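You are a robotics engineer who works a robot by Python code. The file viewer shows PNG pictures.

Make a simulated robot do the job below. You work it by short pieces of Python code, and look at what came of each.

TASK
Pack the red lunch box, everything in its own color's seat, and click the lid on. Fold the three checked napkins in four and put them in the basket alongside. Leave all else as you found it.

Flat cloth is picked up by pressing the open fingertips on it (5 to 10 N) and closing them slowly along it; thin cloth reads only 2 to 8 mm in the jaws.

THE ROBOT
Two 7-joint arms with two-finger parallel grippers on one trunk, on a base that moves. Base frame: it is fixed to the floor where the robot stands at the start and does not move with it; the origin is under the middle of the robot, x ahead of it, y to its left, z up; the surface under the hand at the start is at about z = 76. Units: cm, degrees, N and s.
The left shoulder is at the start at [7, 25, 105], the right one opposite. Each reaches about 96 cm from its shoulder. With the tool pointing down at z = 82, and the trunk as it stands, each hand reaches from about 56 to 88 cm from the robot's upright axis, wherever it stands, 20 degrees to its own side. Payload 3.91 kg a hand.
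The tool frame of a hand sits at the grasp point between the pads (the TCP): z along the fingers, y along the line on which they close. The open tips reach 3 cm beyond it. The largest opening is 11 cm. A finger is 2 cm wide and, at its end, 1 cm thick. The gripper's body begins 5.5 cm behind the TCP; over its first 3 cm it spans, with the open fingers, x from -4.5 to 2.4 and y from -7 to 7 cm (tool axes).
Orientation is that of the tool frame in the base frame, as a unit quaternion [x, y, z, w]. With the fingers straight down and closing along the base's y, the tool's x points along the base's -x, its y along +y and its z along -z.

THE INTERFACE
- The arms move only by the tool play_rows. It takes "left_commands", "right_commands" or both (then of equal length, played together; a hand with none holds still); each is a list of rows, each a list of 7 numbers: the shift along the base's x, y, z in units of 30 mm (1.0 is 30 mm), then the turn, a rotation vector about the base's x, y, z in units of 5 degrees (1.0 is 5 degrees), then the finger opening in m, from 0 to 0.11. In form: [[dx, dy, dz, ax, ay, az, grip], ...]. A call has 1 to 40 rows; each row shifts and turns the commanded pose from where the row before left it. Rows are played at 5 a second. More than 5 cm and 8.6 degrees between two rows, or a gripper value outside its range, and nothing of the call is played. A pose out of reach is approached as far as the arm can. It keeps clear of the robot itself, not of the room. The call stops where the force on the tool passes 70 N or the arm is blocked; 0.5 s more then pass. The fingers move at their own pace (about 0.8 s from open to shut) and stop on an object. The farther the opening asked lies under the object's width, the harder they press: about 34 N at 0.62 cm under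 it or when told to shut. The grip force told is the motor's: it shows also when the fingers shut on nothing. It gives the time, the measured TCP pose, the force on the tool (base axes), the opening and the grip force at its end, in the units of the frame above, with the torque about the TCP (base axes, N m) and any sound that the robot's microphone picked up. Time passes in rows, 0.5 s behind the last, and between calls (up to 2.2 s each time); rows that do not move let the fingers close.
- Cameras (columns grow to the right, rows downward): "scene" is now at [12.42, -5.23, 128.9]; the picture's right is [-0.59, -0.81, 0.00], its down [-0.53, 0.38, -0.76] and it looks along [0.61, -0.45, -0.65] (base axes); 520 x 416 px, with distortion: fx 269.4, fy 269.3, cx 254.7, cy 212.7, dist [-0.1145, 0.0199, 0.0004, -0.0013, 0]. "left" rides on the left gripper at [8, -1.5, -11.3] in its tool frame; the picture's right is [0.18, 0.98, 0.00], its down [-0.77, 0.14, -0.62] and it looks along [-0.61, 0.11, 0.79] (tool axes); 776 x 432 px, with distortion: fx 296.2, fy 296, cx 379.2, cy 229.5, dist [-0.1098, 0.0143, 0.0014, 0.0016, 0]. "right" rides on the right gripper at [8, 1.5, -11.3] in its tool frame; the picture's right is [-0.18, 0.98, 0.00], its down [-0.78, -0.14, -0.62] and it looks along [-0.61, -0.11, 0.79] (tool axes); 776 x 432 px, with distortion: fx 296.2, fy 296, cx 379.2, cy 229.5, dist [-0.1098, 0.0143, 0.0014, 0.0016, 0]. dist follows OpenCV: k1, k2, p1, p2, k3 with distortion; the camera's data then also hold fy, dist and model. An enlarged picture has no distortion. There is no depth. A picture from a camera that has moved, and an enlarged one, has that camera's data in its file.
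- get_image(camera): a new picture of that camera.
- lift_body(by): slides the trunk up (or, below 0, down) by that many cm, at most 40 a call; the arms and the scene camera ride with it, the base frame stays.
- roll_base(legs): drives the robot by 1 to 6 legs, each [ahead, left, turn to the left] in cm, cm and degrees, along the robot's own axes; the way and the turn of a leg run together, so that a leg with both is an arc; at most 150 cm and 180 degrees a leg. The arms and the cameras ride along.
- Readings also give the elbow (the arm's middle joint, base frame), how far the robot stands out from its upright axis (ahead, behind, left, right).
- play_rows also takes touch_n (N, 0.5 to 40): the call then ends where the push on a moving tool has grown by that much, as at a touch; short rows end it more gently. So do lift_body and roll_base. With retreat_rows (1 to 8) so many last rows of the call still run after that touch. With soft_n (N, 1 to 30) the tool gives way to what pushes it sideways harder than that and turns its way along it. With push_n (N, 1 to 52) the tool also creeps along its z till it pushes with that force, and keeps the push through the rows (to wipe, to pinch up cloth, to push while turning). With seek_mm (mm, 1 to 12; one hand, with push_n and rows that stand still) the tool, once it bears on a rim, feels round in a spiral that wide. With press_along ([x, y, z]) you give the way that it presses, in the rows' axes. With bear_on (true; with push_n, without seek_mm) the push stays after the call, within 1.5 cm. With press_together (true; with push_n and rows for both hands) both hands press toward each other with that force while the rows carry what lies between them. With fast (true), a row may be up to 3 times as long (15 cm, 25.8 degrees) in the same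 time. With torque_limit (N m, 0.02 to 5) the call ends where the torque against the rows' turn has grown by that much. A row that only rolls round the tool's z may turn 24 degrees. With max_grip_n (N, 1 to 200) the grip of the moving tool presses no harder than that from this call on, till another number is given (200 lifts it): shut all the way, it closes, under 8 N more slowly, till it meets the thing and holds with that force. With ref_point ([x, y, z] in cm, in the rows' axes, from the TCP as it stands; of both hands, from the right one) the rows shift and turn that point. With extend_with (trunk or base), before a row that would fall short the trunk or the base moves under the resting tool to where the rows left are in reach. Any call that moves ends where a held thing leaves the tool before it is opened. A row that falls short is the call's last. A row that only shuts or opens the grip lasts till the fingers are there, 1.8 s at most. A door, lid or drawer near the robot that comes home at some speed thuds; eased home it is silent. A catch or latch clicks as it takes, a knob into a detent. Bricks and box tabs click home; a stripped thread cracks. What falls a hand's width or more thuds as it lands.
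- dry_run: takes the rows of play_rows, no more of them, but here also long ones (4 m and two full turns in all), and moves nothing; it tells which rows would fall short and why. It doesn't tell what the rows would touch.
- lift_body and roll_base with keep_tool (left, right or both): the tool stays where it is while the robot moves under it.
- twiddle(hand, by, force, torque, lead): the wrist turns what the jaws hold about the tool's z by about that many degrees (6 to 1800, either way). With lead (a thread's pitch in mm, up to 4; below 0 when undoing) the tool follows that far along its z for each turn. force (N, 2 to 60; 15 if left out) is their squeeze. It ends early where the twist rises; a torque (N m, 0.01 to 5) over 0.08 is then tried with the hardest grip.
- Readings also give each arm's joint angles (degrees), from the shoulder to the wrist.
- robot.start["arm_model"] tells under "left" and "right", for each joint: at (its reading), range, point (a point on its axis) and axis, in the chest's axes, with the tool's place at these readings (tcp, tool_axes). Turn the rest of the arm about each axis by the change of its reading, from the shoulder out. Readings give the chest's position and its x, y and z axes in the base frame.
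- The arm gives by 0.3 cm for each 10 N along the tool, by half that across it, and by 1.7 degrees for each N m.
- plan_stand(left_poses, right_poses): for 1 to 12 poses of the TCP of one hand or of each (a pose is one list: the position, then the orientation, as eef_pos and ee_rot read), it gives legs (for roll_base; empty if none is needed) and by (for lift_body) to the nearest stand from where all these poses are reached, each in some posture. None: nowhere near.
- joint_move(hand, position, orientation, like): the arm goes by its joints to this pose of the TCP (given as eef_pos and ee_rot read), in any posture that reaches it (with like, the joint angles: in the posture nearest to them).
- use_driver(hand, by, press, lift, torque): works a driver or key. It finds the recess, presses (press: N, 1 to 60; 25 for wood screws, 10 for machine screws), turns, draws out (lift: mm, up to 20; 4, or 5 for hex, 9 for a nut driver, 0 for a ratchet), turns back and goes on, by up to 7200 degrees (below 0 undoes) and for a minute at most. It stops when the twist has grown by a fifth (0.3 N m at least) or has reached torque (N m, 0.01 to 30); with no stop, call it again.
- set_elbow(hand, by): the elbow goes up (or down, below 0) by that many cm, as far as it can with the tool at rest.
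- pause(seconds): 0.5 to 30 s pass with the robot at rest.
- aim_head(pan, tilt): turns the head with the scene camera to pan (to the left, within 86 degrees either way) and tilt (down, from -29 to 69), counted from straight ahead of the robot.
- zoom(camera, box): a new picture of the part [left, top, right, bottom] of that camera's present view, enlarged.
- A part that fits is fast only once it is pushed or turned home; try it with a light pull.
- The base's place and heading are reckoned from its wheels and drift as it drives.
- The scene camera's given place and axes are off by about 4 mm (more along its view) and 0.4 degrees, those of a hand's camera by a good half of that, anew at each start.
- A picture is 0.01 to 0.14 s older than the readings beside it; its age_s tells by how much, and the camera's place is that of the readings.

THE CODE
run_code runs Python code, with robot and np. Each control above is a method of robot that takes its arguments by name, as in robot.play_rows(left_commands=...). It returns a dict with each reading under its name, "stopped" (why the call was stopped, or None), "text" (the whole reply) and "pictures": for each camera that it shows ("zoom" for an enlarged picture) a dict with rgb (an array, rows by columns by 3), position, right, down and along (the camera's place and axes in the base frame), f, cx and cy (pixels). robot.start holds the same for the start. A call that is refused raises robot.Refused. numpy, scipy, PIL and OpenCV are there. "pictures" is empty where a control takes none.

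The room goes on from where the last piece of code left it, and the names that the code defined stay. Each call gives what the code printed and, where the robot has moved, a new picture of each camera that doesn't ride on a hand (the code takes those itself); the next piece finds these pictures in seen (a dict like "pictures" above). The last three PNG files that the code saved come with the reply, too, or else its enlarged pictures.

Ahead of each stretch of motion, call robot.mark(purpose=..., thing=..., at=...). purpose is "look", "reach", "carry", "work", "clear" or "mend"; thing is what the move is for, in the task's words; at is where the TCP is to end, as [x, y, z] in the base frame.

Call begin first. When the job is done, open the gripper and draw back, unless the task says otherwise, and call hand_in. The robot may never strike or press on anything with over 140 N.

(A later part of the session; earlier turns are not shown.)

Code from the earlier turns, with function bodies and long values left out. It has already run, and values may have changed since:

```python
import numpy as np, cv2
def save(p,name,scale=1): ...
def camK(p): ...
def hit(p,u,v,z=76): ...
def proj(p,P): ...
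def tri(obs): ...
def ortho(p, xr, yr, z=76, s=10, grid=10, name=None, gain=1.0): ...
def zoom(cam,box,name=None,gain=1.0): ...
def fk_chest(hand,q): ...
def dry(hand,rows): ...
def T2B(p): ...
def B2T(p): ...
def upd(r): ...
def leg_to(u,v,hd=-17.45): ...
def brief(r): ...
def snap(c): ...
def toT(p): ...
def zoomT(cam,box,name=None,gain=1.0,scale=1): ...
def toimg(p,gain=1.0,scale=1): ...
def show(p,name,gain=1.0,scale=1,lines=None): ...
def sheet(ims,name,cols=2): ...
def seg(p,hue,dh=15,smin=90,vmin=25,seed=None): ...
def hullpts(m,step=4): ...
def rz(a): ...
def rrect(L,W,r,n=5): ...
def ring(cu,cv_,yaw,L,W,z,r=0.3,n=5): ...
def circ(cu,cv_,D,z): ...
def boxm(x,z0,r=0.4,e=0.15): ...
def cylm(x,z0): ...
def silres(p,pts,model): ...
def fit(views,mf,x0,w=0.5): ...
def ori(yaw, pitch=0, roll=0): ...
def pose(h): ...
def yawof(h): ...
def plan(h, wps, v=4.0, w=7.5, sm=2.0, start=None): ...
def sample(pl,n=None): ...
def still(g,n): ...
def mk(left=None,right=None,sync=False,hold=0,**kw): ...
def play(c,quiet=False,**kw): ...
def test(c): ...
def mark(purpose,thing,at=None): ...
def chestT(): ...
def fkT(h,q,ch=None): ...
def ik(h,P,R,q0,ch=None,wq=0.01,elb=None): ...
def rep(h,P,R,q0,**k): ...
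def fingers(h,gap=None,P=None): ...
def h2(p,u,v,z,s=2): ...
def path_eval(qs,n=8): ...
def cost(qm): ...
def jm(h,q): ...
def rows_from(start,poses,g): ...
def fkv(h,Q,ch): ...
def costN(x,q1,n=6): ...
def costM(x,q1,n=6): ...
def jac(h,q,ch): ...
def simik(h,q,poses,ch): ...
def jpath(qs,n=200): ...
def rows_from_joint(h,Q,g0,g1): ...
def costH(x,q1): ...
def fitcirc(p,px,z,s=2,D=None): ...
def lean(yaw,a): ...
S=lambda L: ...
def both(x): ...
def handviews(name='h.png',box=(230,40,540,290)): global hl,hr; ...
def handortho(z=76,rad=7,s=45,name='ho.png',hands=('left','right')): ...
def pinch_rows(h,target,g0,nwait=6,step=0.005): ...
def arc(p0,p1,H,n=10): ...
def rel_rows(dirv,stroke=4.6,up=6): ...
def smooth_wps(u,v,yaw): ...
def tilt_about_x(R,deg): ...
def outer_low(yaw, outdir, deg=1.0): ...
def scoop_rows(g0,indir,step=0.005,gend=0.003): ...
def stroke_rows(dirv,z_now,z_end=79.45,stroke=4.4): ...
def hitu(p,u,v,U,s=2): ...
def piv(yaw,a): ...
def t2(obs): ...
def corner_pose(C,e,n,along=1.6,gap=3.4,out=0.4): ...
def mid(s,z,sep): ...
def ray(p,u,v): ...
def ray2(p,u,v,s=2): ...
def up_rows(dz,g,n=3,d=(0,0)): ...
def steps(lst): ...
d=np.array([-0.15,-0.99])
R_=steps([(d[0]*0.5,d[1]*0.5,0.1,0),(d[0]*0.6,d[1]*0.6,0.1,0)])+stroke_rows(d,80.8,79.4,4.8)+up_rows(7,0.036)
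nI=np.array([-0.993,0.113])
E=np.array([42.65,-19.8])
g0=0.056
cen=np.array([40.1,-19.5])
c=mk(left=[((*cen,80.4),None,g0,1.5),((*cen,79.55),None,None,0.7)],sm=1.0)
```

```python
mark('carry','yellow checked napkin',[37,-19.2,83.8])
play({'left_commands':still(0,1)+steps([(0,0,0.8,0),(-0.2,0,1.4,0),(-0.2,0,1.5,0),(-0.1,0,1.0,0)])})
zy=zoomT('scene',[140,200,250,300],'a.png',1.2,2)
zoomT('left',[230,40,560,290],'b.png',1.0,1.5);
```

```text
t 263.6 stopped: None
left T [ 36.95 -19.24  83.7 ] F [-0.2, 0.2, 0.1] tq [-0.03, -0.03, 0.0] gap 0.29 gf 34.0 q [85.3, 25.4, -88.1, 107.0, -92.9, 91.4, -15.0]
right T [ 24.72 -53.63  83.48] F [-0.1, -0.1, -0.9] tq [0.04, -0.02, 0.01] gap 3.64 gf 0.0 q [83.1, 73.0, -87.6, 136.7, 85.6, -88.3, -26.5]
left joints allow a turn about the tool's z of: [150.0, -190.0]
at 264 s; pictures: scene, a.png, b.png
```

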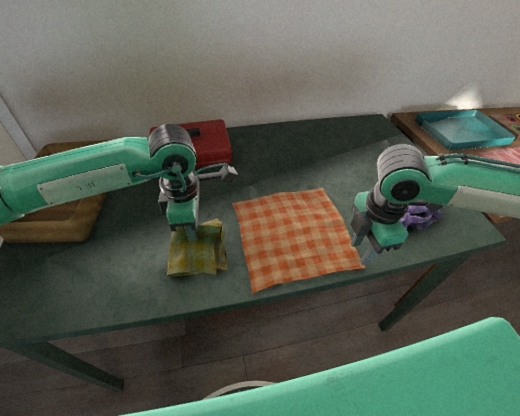

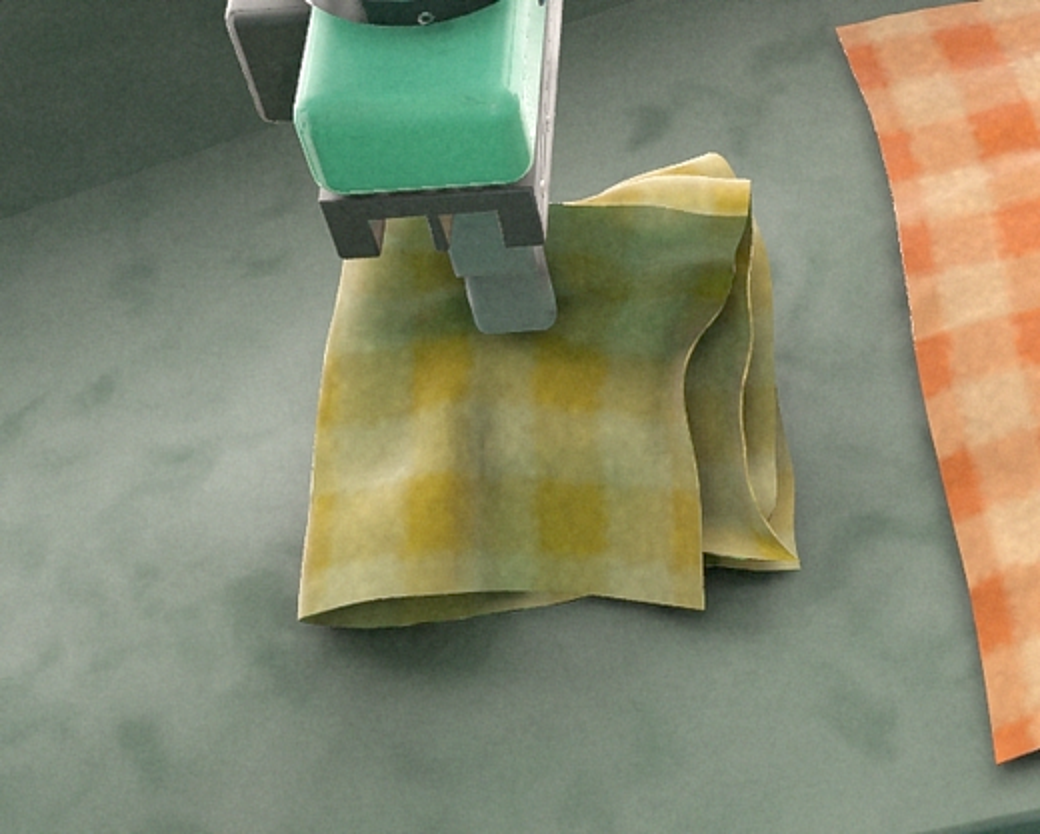

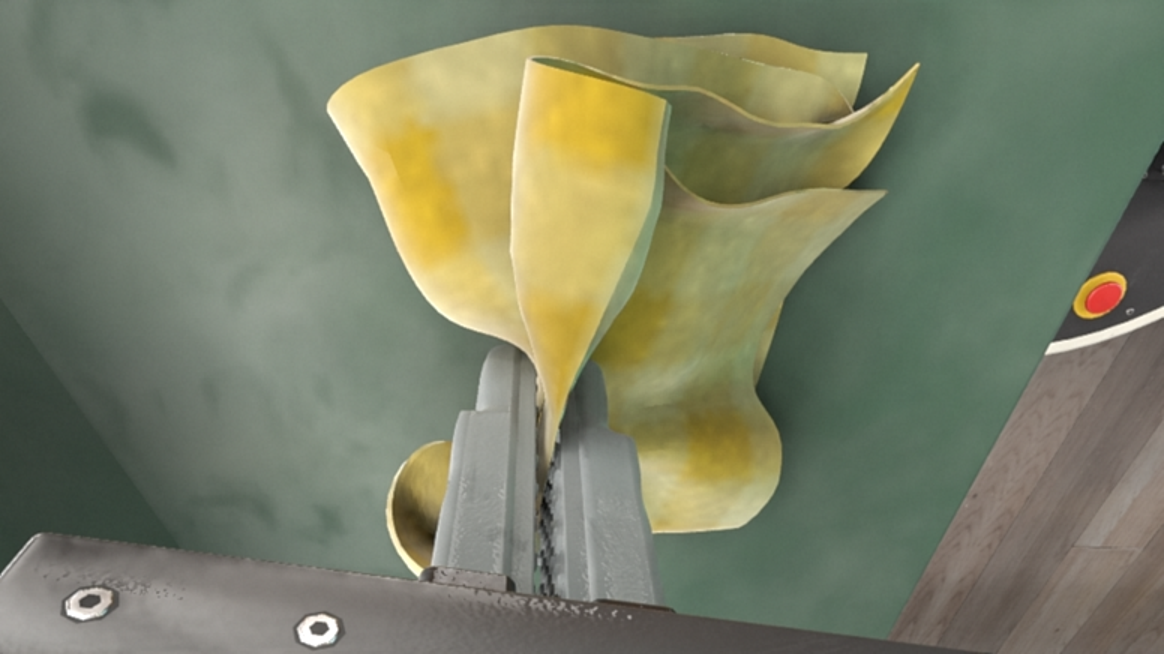

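```python
BC=np.array([61.75,16.2]); ba=np.array([np.cos(np.radians(-9)),np.sin(np.radians(-9))]); bb=np.array([-ba[1],ba[0]])
def BK(a,b,z): return np.array([*(BC+a*ba+b*bb),z])
c=mk(left=[((36.8,-18.5,89),None,0,2.0),((39,-12,96),None,0,2.8),((44,1,99),None,0,3.2),(BK(-8.5,-2,98.5),81,0,3.0),(BK(-8,0,95),81,0,2.0)],sm=2.5)
if test(c):
    mark('carry','yellow checked napkin',BK(-8,0,95))
    play(c)
    sc=toT(snap('scene')); show(sc,'a.png',1.2,2)
    pl_=toT(snap('left')); show(pl_,'b.png',1.2,1.5)
```

```text
21 rows: every row is in reach
t 268.3 stopped: None
left T [53.91 17.51 94.87] F [-0.2, 0.0, -0.1] tq [-0.01, -0.03, 0.01] gap 0.29 gf 34.0 q [95.2, 50.3, -84.5, 75.4, -89.4, 100.0, -73.6]
right T [ 24.74 -53.55  83.5 ] F [-0.4, -0.5, -1.0] tq [0.09, -0.08, 0.0] gap 3.64 gf 0.0 q [83.4, 73.1, -87.4, 136.7, 86.0, -88.5, -26.6]
left joints allow a turn about the tool's z of: [90.0, -240.0]
at 268 s; pictures: scene, a.png, b.png
```

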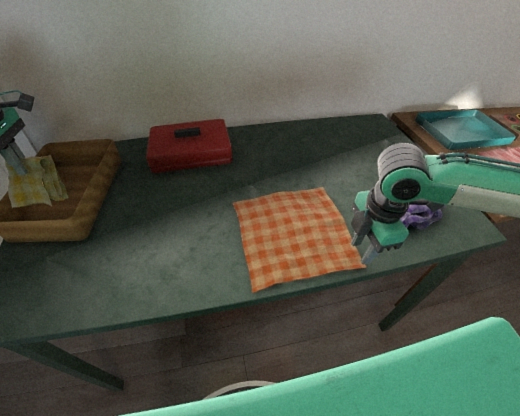

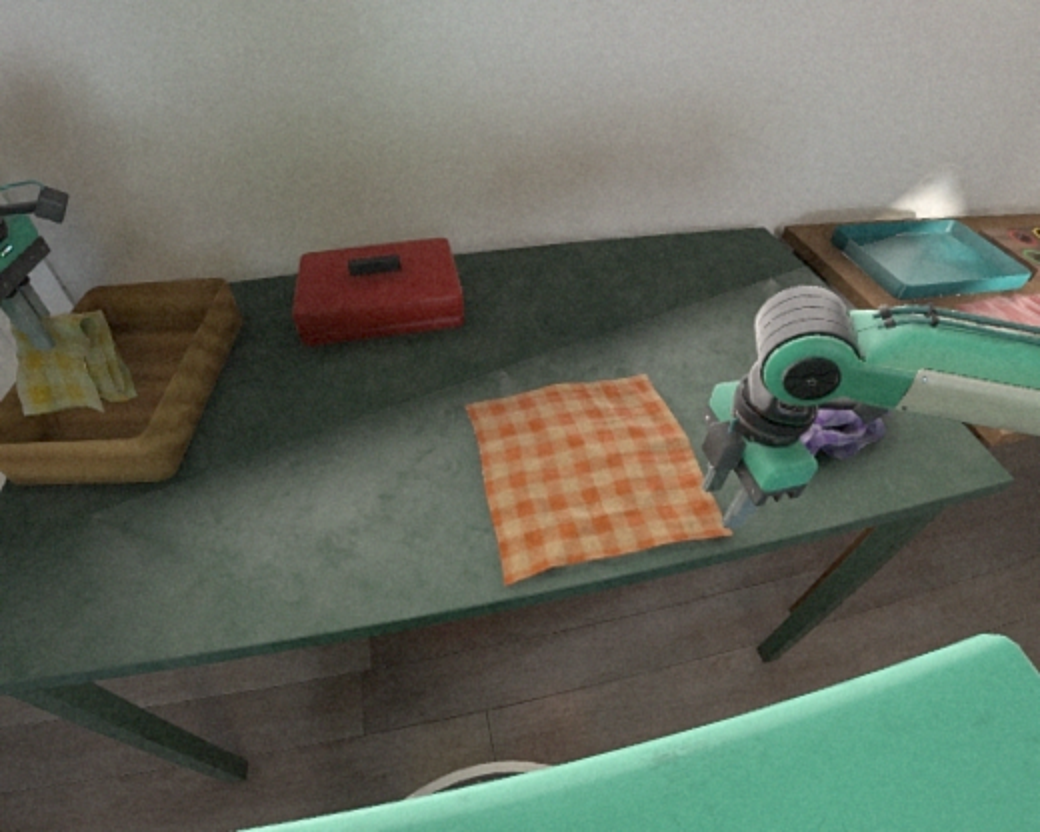

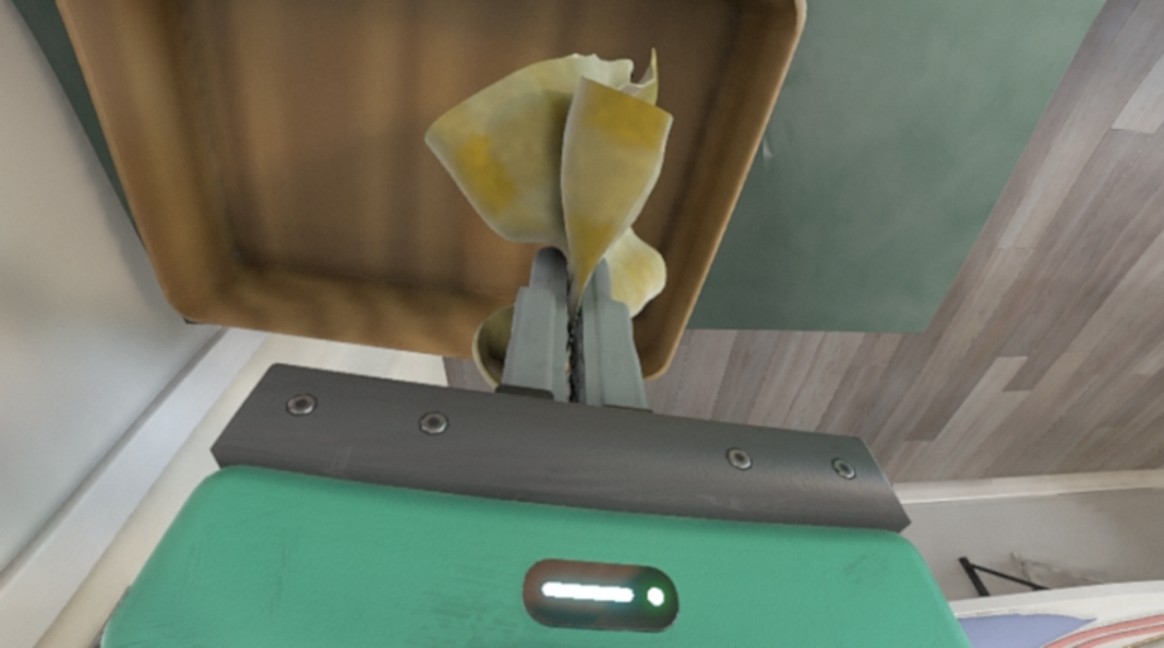

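```python
zs=zoomT('scene',[0,135,110,225],'a.png',1.5,2)
zl=zoomT('left',[250,0,560,260],'b.png',1.3,1.5)
I=ortho(pl_,(40,82),(0,34),z=76.5,s=20,grid=2,gain=1.4); I2=ortho(pl_,(40,82),(0,34),z=84,s=20,grid=2,gain=1.4); sheet([I,I2],'c.png')
```

```text
at 268 s; pictures: a.png, b.png, c.png
```

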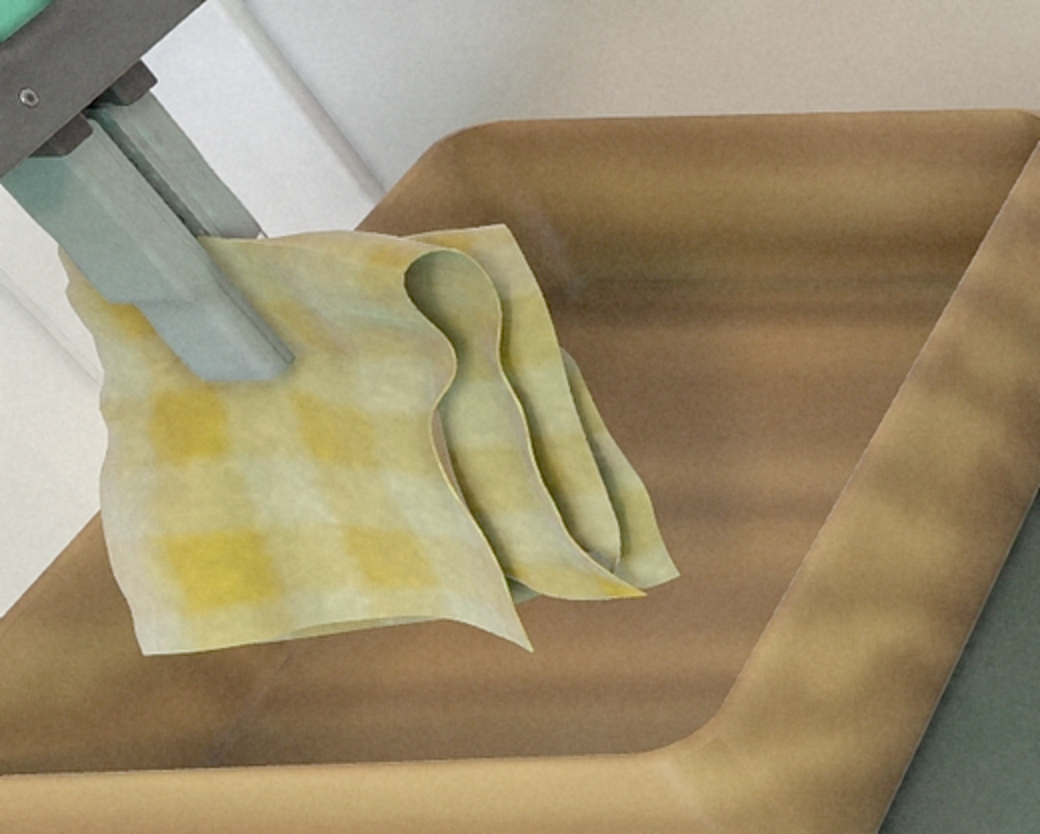

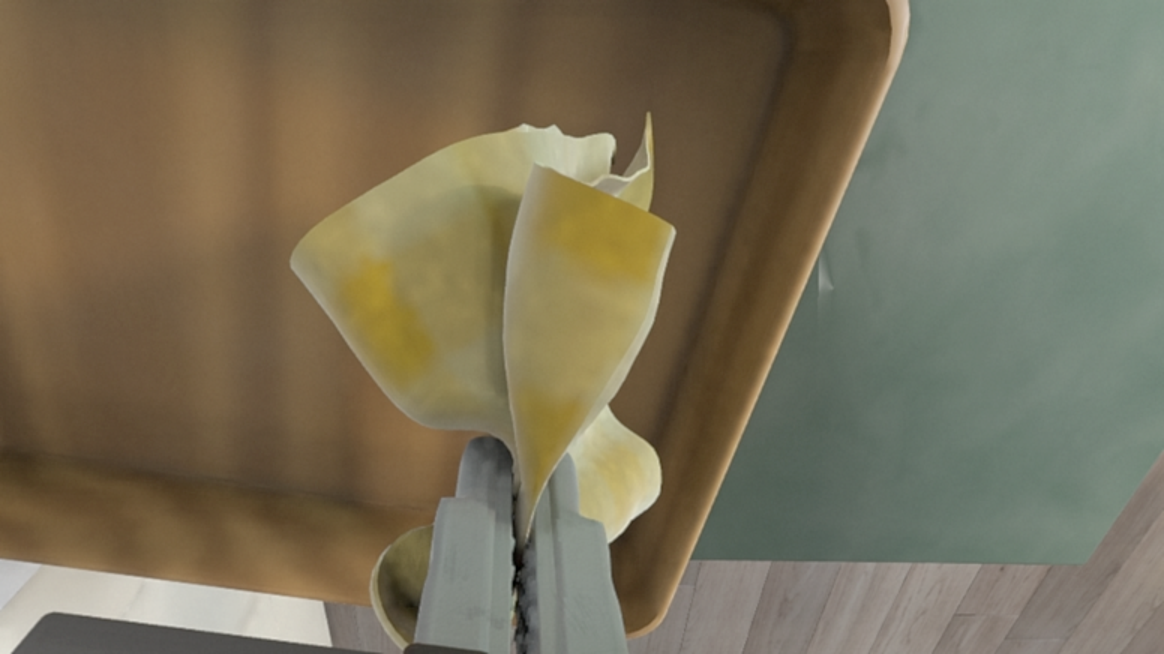

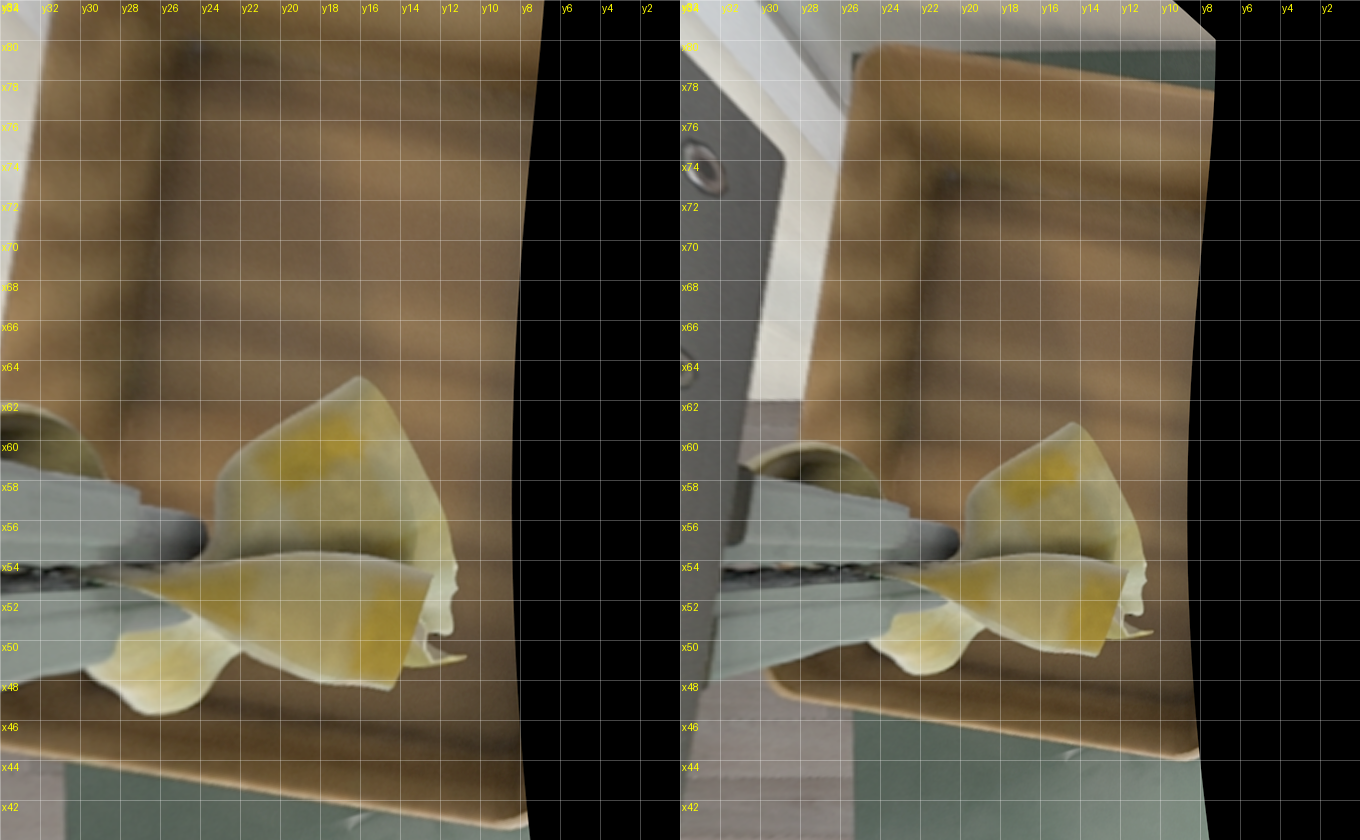

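```python
c=mk(left=[(BK(-8.2,0,88),None,0,2.2),(BK(-6.8,0,85),None,0,1.6),(BK(-5,0,82.5),None,0,1.5),(BK(-3.9,0,81.2),None,0,1.2)],sm=1.5)
if test(c):
    mark('carry','yellow checked napkin',BK(-3.9,0,81.2))
    play(c)
    zs=zoomT('scene',[0,140,110,230],'a.png',1.5,2)
    zl=zoomT('left',[230,0,600,290],'b.png',1.3,1.5)
```

```text
11 rows: every row is in reach
t 270.8 stopped: None
left T [57.87 16.72 81.22] F [-0.3, 0.2, 0.3] tq [-0.04, -0.04, 0.01] gap 0.29 gf 33.8 q [85.4, 44.8, -88.6, 66.5, -92.5, 87.0, -77.2]
right T [ 24.74 -53.55  83.5 ] F [-0.1, -0.6, -0.8] tq [0.09, -0.03, 0.01] gap 3.64 gf 0.1 q [83.5, 73.1, -87.3, 136.7, 86.1, -88.6, -26.5]
left joints allow a turn about the tool's z of: [90.0, -250.0]
at 271 s; pictures: scene, a.png, b.png
```

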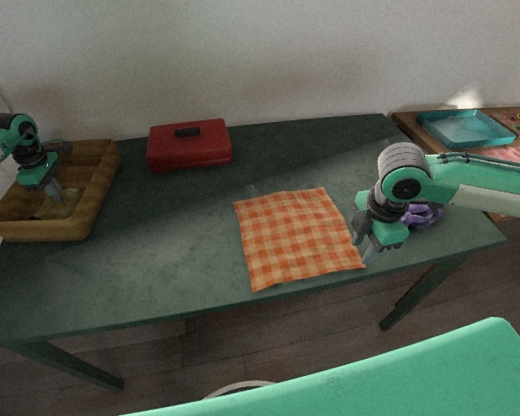

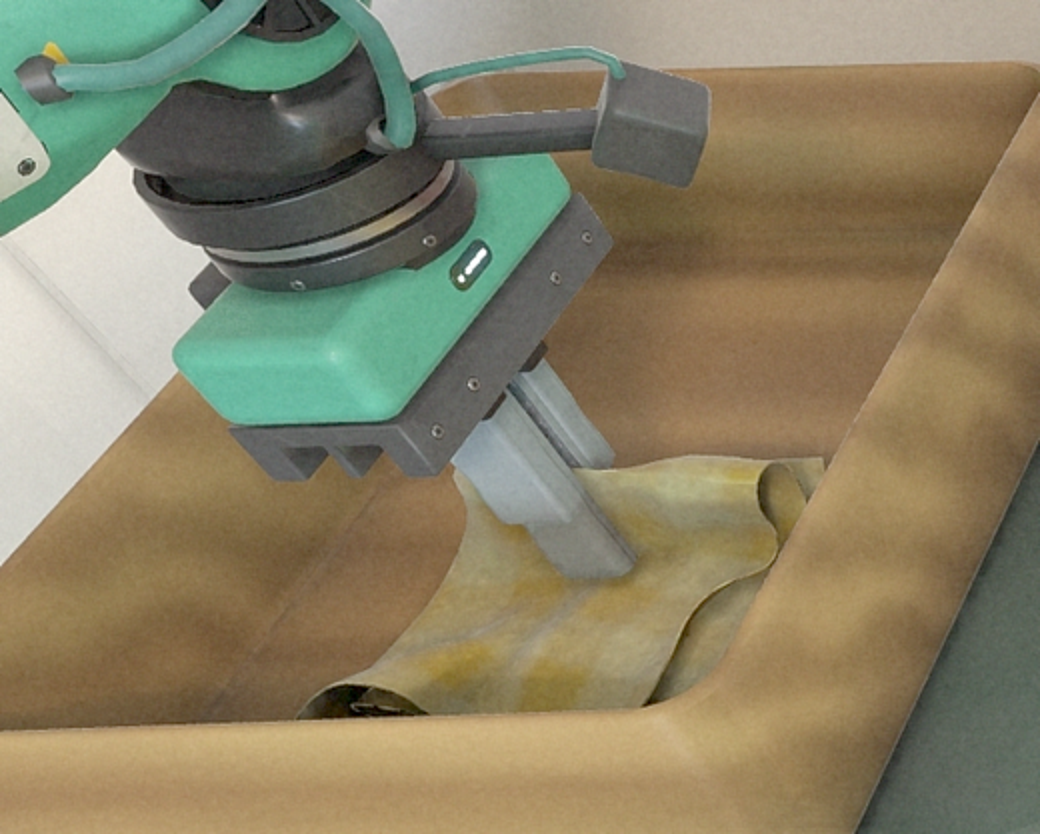

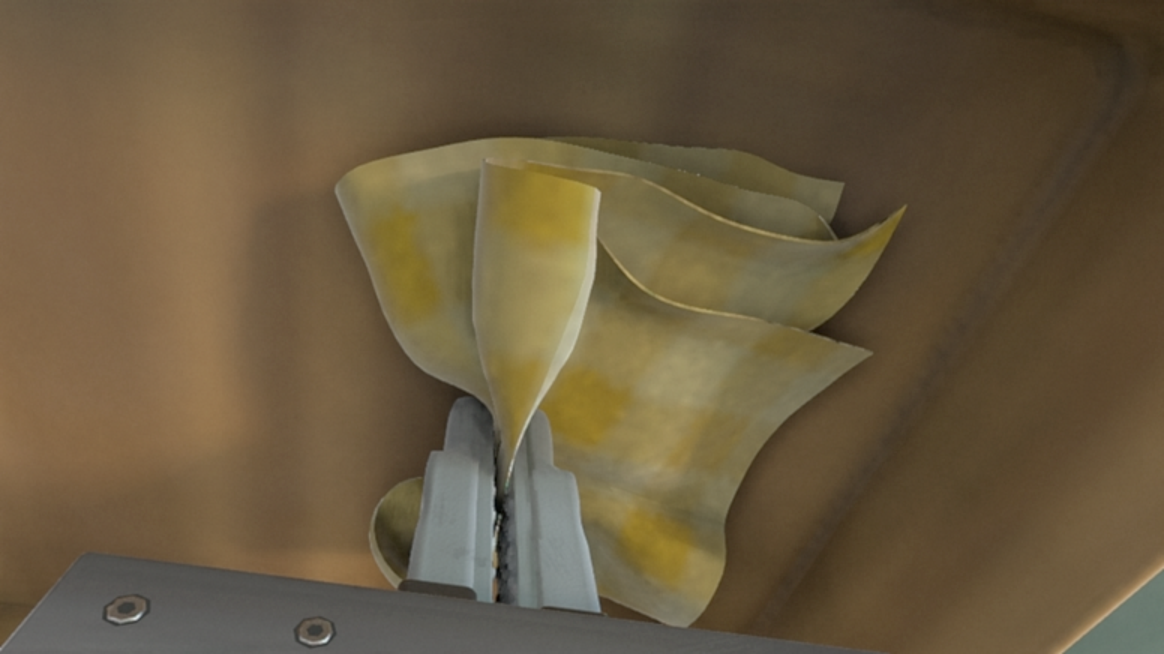

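```python
def basket_release(dirv,dz=-1.0,up=9):
    d=np.array(dirv[:2],float); d/=np.linalg.norm(d)
    L=[(0,0,0.014),(1.0,0,0.03),(1.05,0,0.045),(1.15,0,0.05),(1.0,0.3*dz,0.05),(0.9,0.4*dz,0.05),(0.6,0.3*dz,0.05)]
    return steps([(d[0]*s,d[1]*s,z,g) for s,z,g in L])+up_rows(up,0.04)
mark('clear','yellow checked napkin',BK(1.8,0,89.2))
play({'left_commands':basket_release(ba)})
zs=zoomT('scene',[0,140,110,230],'a.png',1.5,2)
zl=zoomT('left',[300,0,670,290],'b.png',1.3,1.5)
ortho(toT(snap('left')),(44,70),(4,30),z=77.3,s=28,grid=2,gain=1.4,name='c.png');
```

```text
t 273.5 stopped: None
left T [63.55 15.91 89.26] F [-0.3, 0.4, 0.2] tq [-0.06, -0.05, 0.0] gap 3.98 gf 0.1 q [91.7, 34.8, -86.9, 48.5, -91.3, 93.5, -85.2]
right T [ 24.74 -53.58  83.48] F [-0.1, -0.4, -1.4] tq [0.06, -0.03, 0.01] gap 3.64 gf 0.1 q [83.5, 73.1, -87.3, 136.8, 86.2, -88.6, -26.5]
left joints allow a turn about the tool's z of: [80.0, -250.0]
at 273 s; pictures: scene, a.png, b.png, c.png
```

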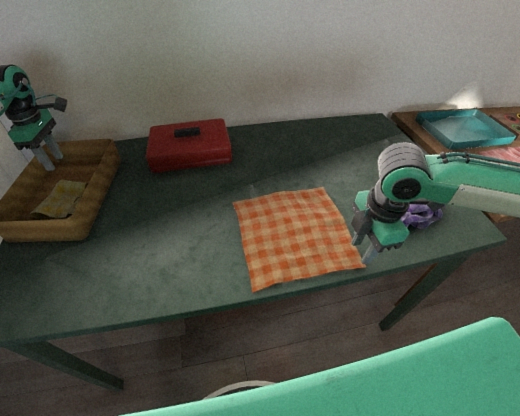

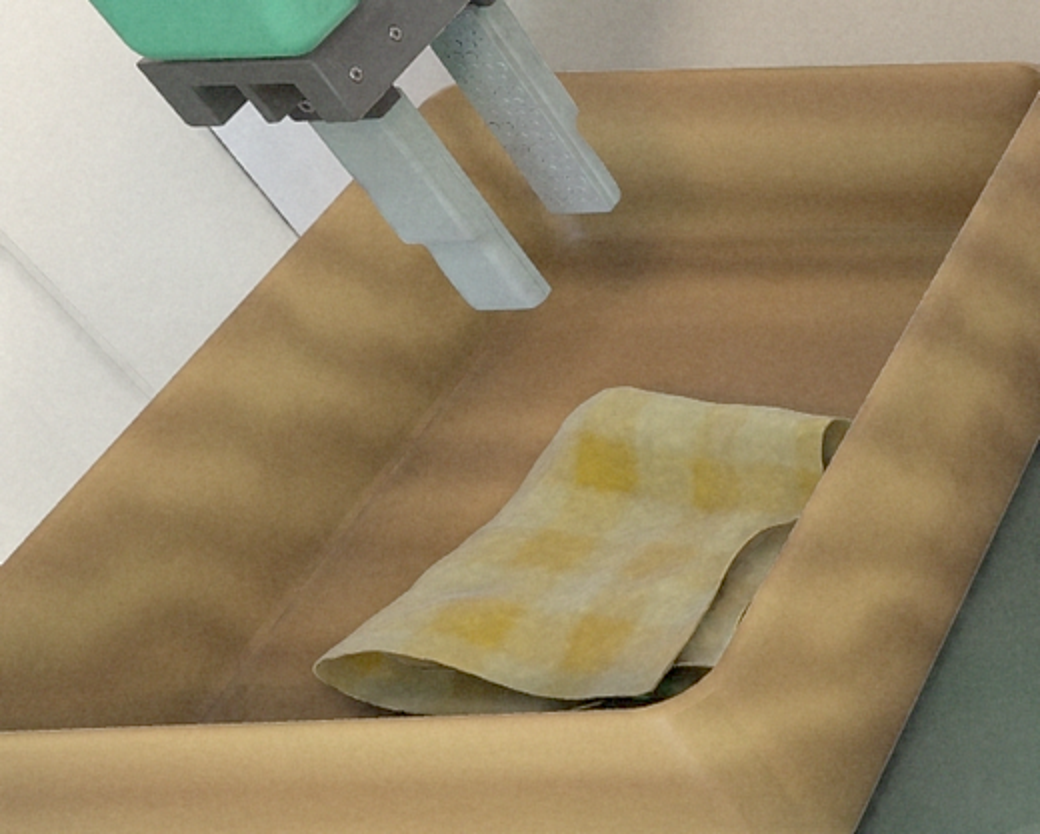

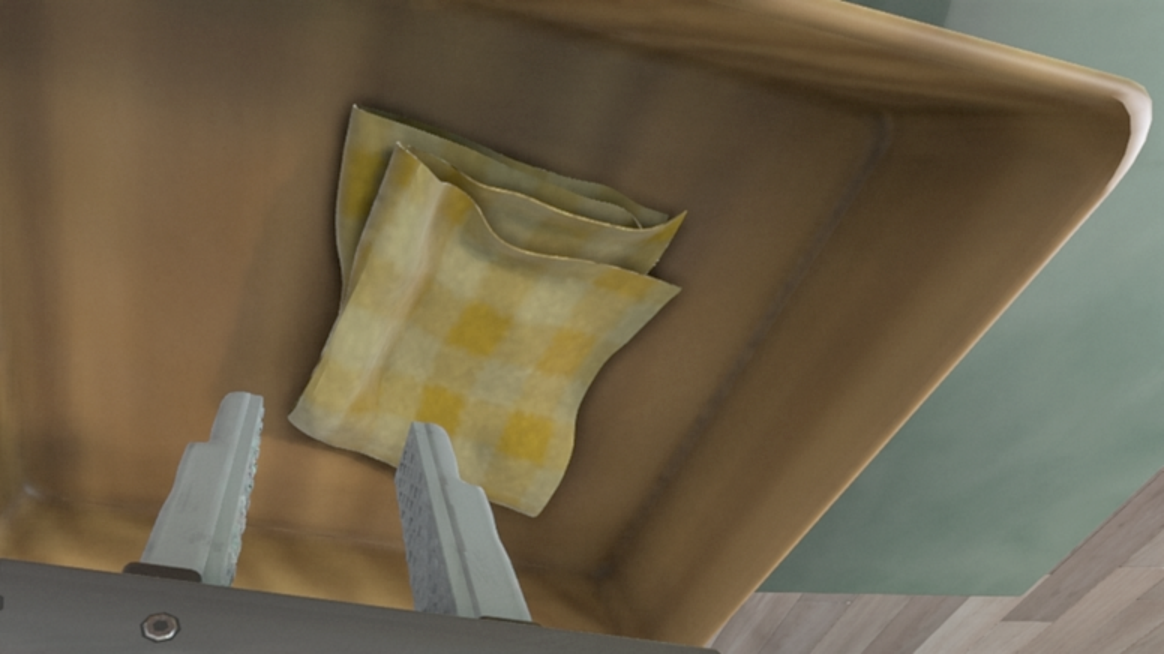

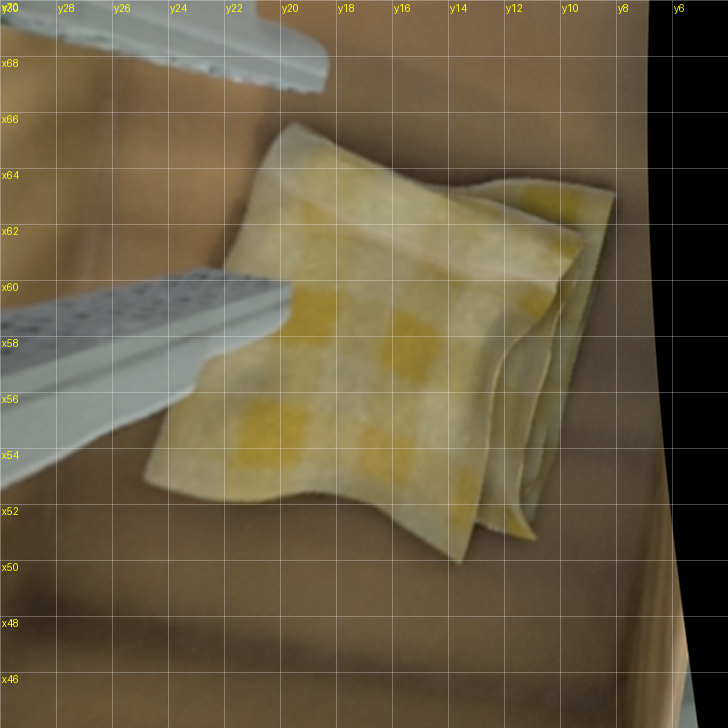

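```python
zo=zoomT('scene',[225,175,375,300]); 
ortho(zo,(20,52),(-58,-26),z=76.1,s=28,grid=2,name='a.png')
mark('reach','orange checked napkin',[24.8,-31.3,82])
c=mk(left=[((55,6,91.5),83,0.036),((34,-20,89),88,0.034),((25.5,-30.5,84.5),90,0.034),((24.8,-31.3,82.0),outer_low(90,(-1,0),0.8),0.034,2)],v=4.2,sm=2.5)
if test(c):
    play(c)
    handortho(76.1,6,50)
```

```text
19 rows: every row is in reach
t 277.6 stopped: None
left T [ 24.75 -31.37  82.01] F [-0.2, 0.2, 0.5] tq [-0.03, -0.03, 0.01] gap 3.38 gf 0.1 q [86.4, 7.1, -93.0, 113.0, -95.2, 88.8, 16.1]
right T [ 24.73 -53.6   83.48] F [0.1, -0.5, -1.2] tq [0.08, 0.01, 0.01] gap 3.64 gf 0.0 q [83.3, 72.9, -87.5, 136.7, 85.8, -88.5, -26.4]
left joints allow a turn about the tool's z of: [180.0, -160.0]
at 278 s; pictures: scene, a.png, ho.png
```

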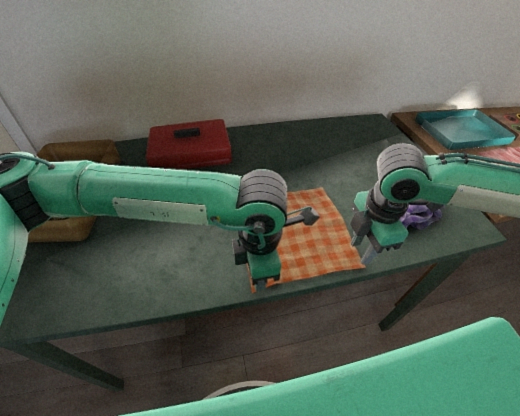

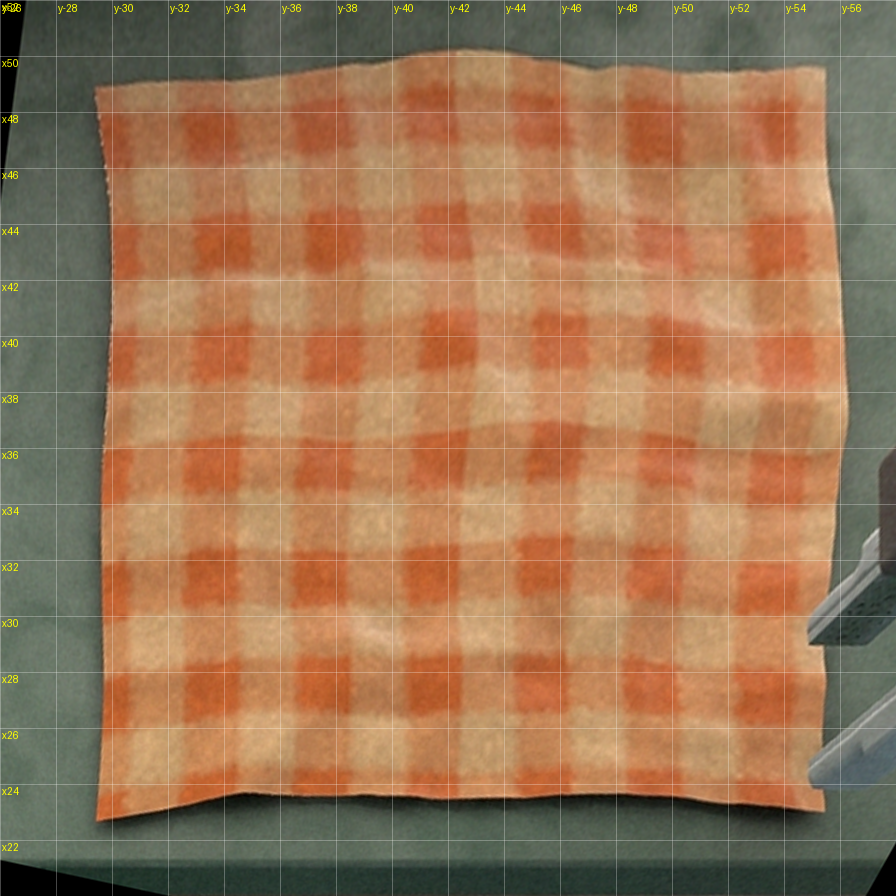

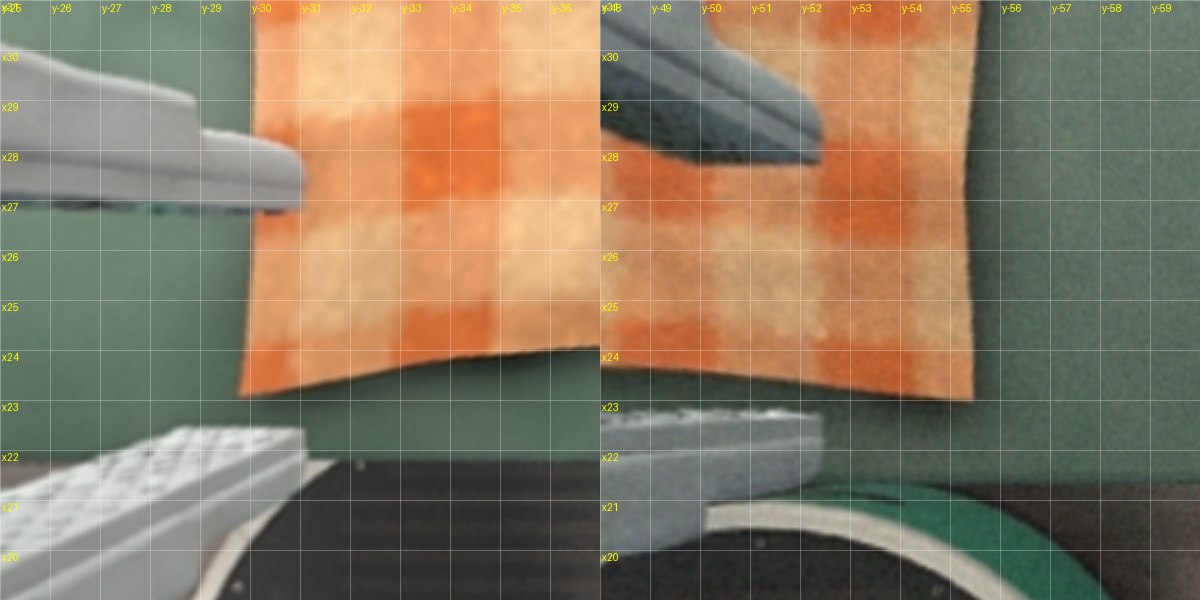

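```python
cl=np.array([24.9,-31.55]);cr=np.array([24.7,-53.7])
mark('reach','orange checked napkin',[*cl,79.2])
c=mk(left=[((*cl,80.2),outer_low(90,(-1,0),0.8),0.034,1.5),((*cl,79.45),None,None,0.7)],right=[((*cr,80.2),outer_low(90,(-1,0),0.8),0.034,2),((*cr,79.45),None,None,0.7)],sm=1.0,sync=True)
if test(c):
    play(c,quiet=True)
    mark('work','orange checked napkin',[26.4,-31.55,79.2])
    c={'left_commands':still(0.034,4)+scoop_rows(0.034,(1,0)),'right_commands':still(0.034,4)+scoop_rows(0.034,(1,0))}
    play(c,push_n=7.5)
    handviews('h.png',(130,10,640,330))
```

```text
4 rows: every row is in reach
t 281.3 stopped: None
left T [ 26.38 -31.54  79.19] F [-2.2, -0.3, 7.0] tq [0.0, -0.06, 0.0] gap 0.21 gf 23.4 q [84.2, 7.5, -95.2, 110.2, -98.5, 86.4, 13.3]
right T [ 26.21 -53.62  79.12] F [-1.5, 1.8, 6.8] tq [0.09, 0.0, 0.01] gap 0.21 gf 17.7 q [78.1, 71.0, -89.8, 133.5, 78.8, -84.5, -26.7]
left joints allow a turn about the tool's z of: [180.0, -170.0]
right joints allow a turn about the tool's z of: [200.0, -140.0]
at 281 s; pictures: scene, h.png
```

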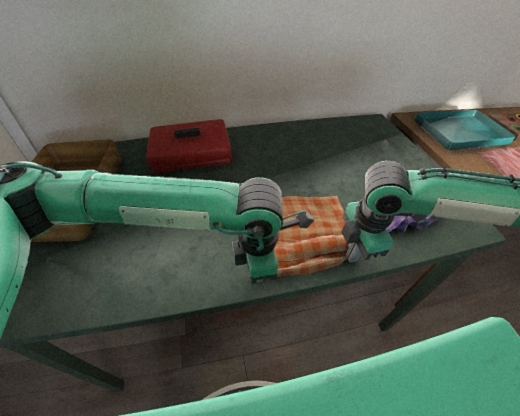

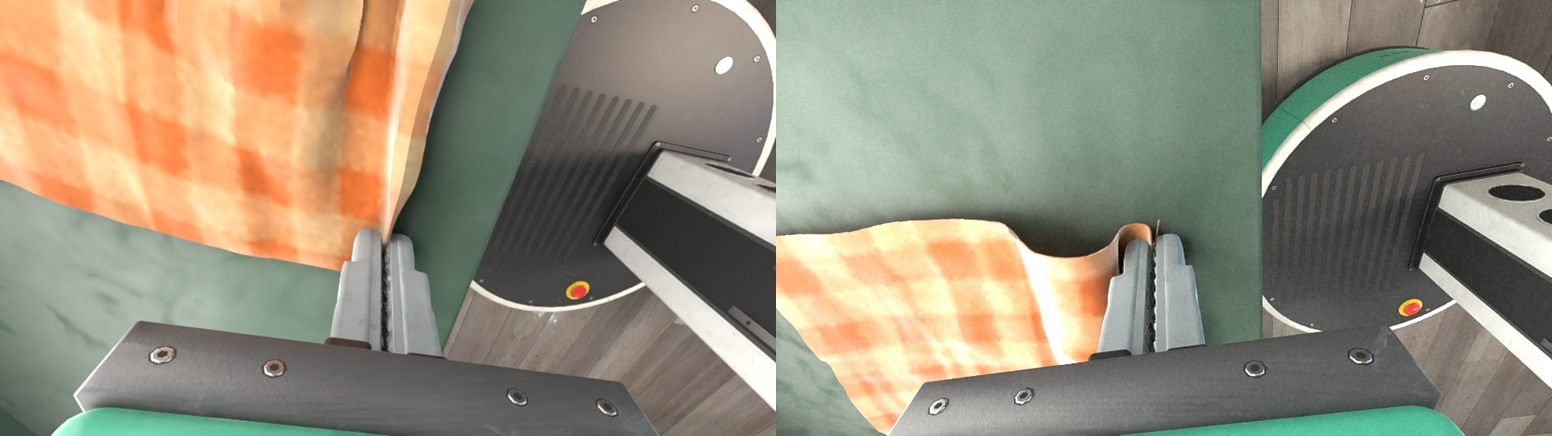

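```python
zo=zoomT('scene',[250,175,390,295],'a.png',1.1,2)
zr=zoomT('right',[250,130,520,310],'b.png',0.9,1.5)
ortho(zo,(20,52),(-60,-28),z=76.1,s=24,grid=2,name='c.png');
```

```text
at 281 s; pictures: a.png, b.png, c.png
```

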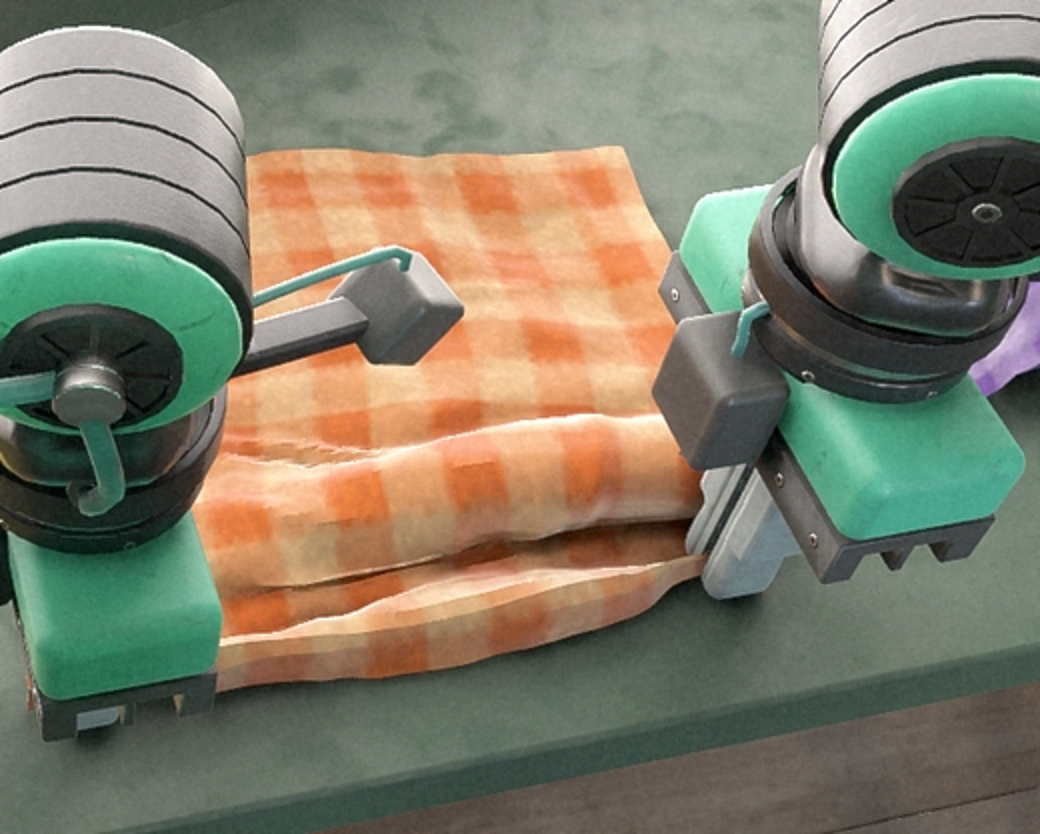

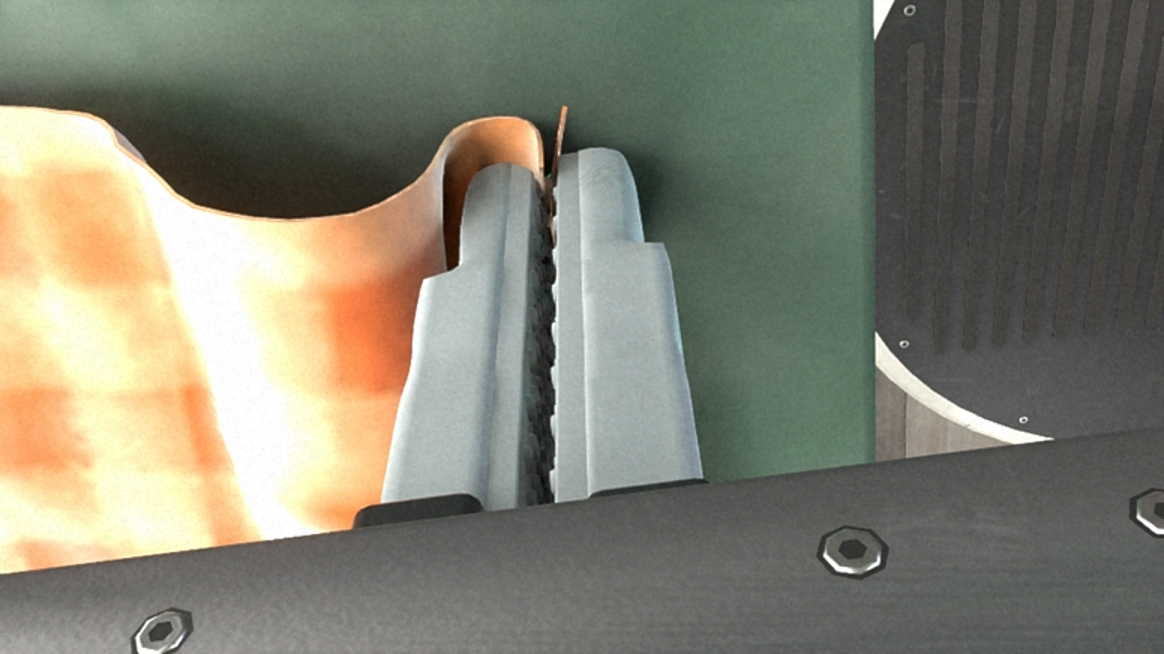

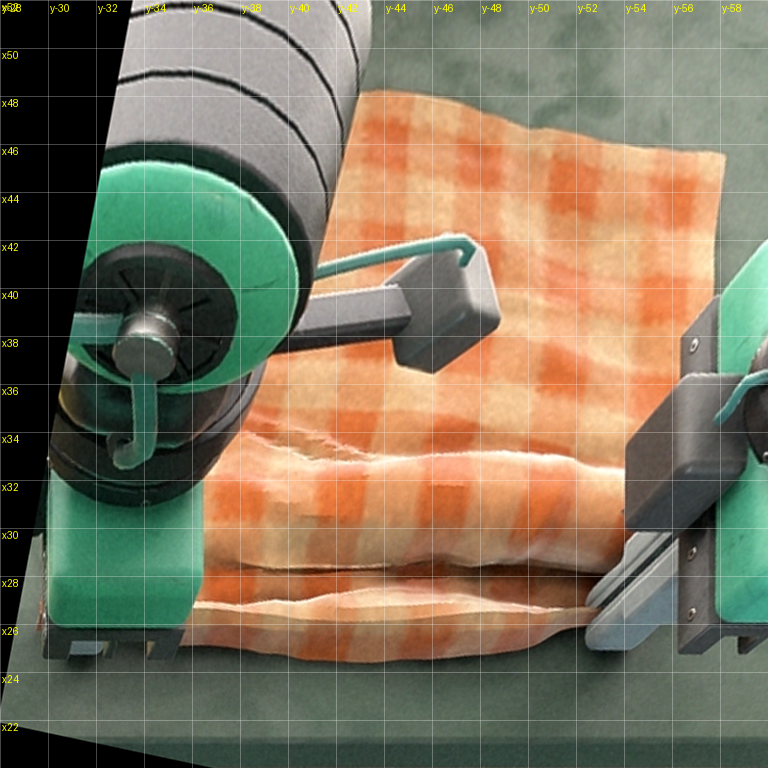

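```python
pl=pose('left')[0];pr=pose('right')[0]
Le=np.array([45.67,-33.64,81.0]);Re=np.array([42.12,-55.88,81.0])
al=arc(pl,Le,7.6);ar=arc(pr,Re,7.6)
wl=[(q[0],ori(90-9*(i+1)/10),0) for i,q in enumerate(al)];wr=[(q[0],ori(90-9*(i+1)/10),0) for i,q in enumerate(ar)]
c=mk(left=wl[:6],right=wr[:6],v=1.9,sync=True)
if test(c):
    mark('work','orange checked napkin',Le)
    play(c)
    zo=zoomT('scene',[220,160,380,295],'a.png',1.1,2)
    pl_=toT(snap('left'));pr_=toT(snap('right'))
    sheet([ortho(pl_,(26,54),(-46,-22),z=76.1,s=26,grid=2),ortho(pr_,(26,54),(-66,-42),z=76.1,s=26,grid=2)],'b.png')
```

```text
11 rows: every row is in reach
t 284.2 stopped: None
left T [ 39.09 -32.9   87.33] F [-1.0, -1.2, 0.1] tq [-0.06, -0.05, 0.02] gap 0.21 gf 22.9 q [90.7, 5.7, -88.4, 89.7, -89.8, 91.8, -11.3]
right T [ 36.69 -55.12  87.21] F [0.5, 1.4, -1.4] tq [0.05, -0.04, 0.0] gap 0.21 gf 17.3 q [87.3, 63.5, -84.2, 116.4, 90.0, -93.5, -31.9]
left joints allow a turn about the tool's z of: [160.0, -180.0]
right joints allow a turn about the tool's z of: [200.0, -140.0]
at 284 s; pictures: scene, a.png, b.png
```

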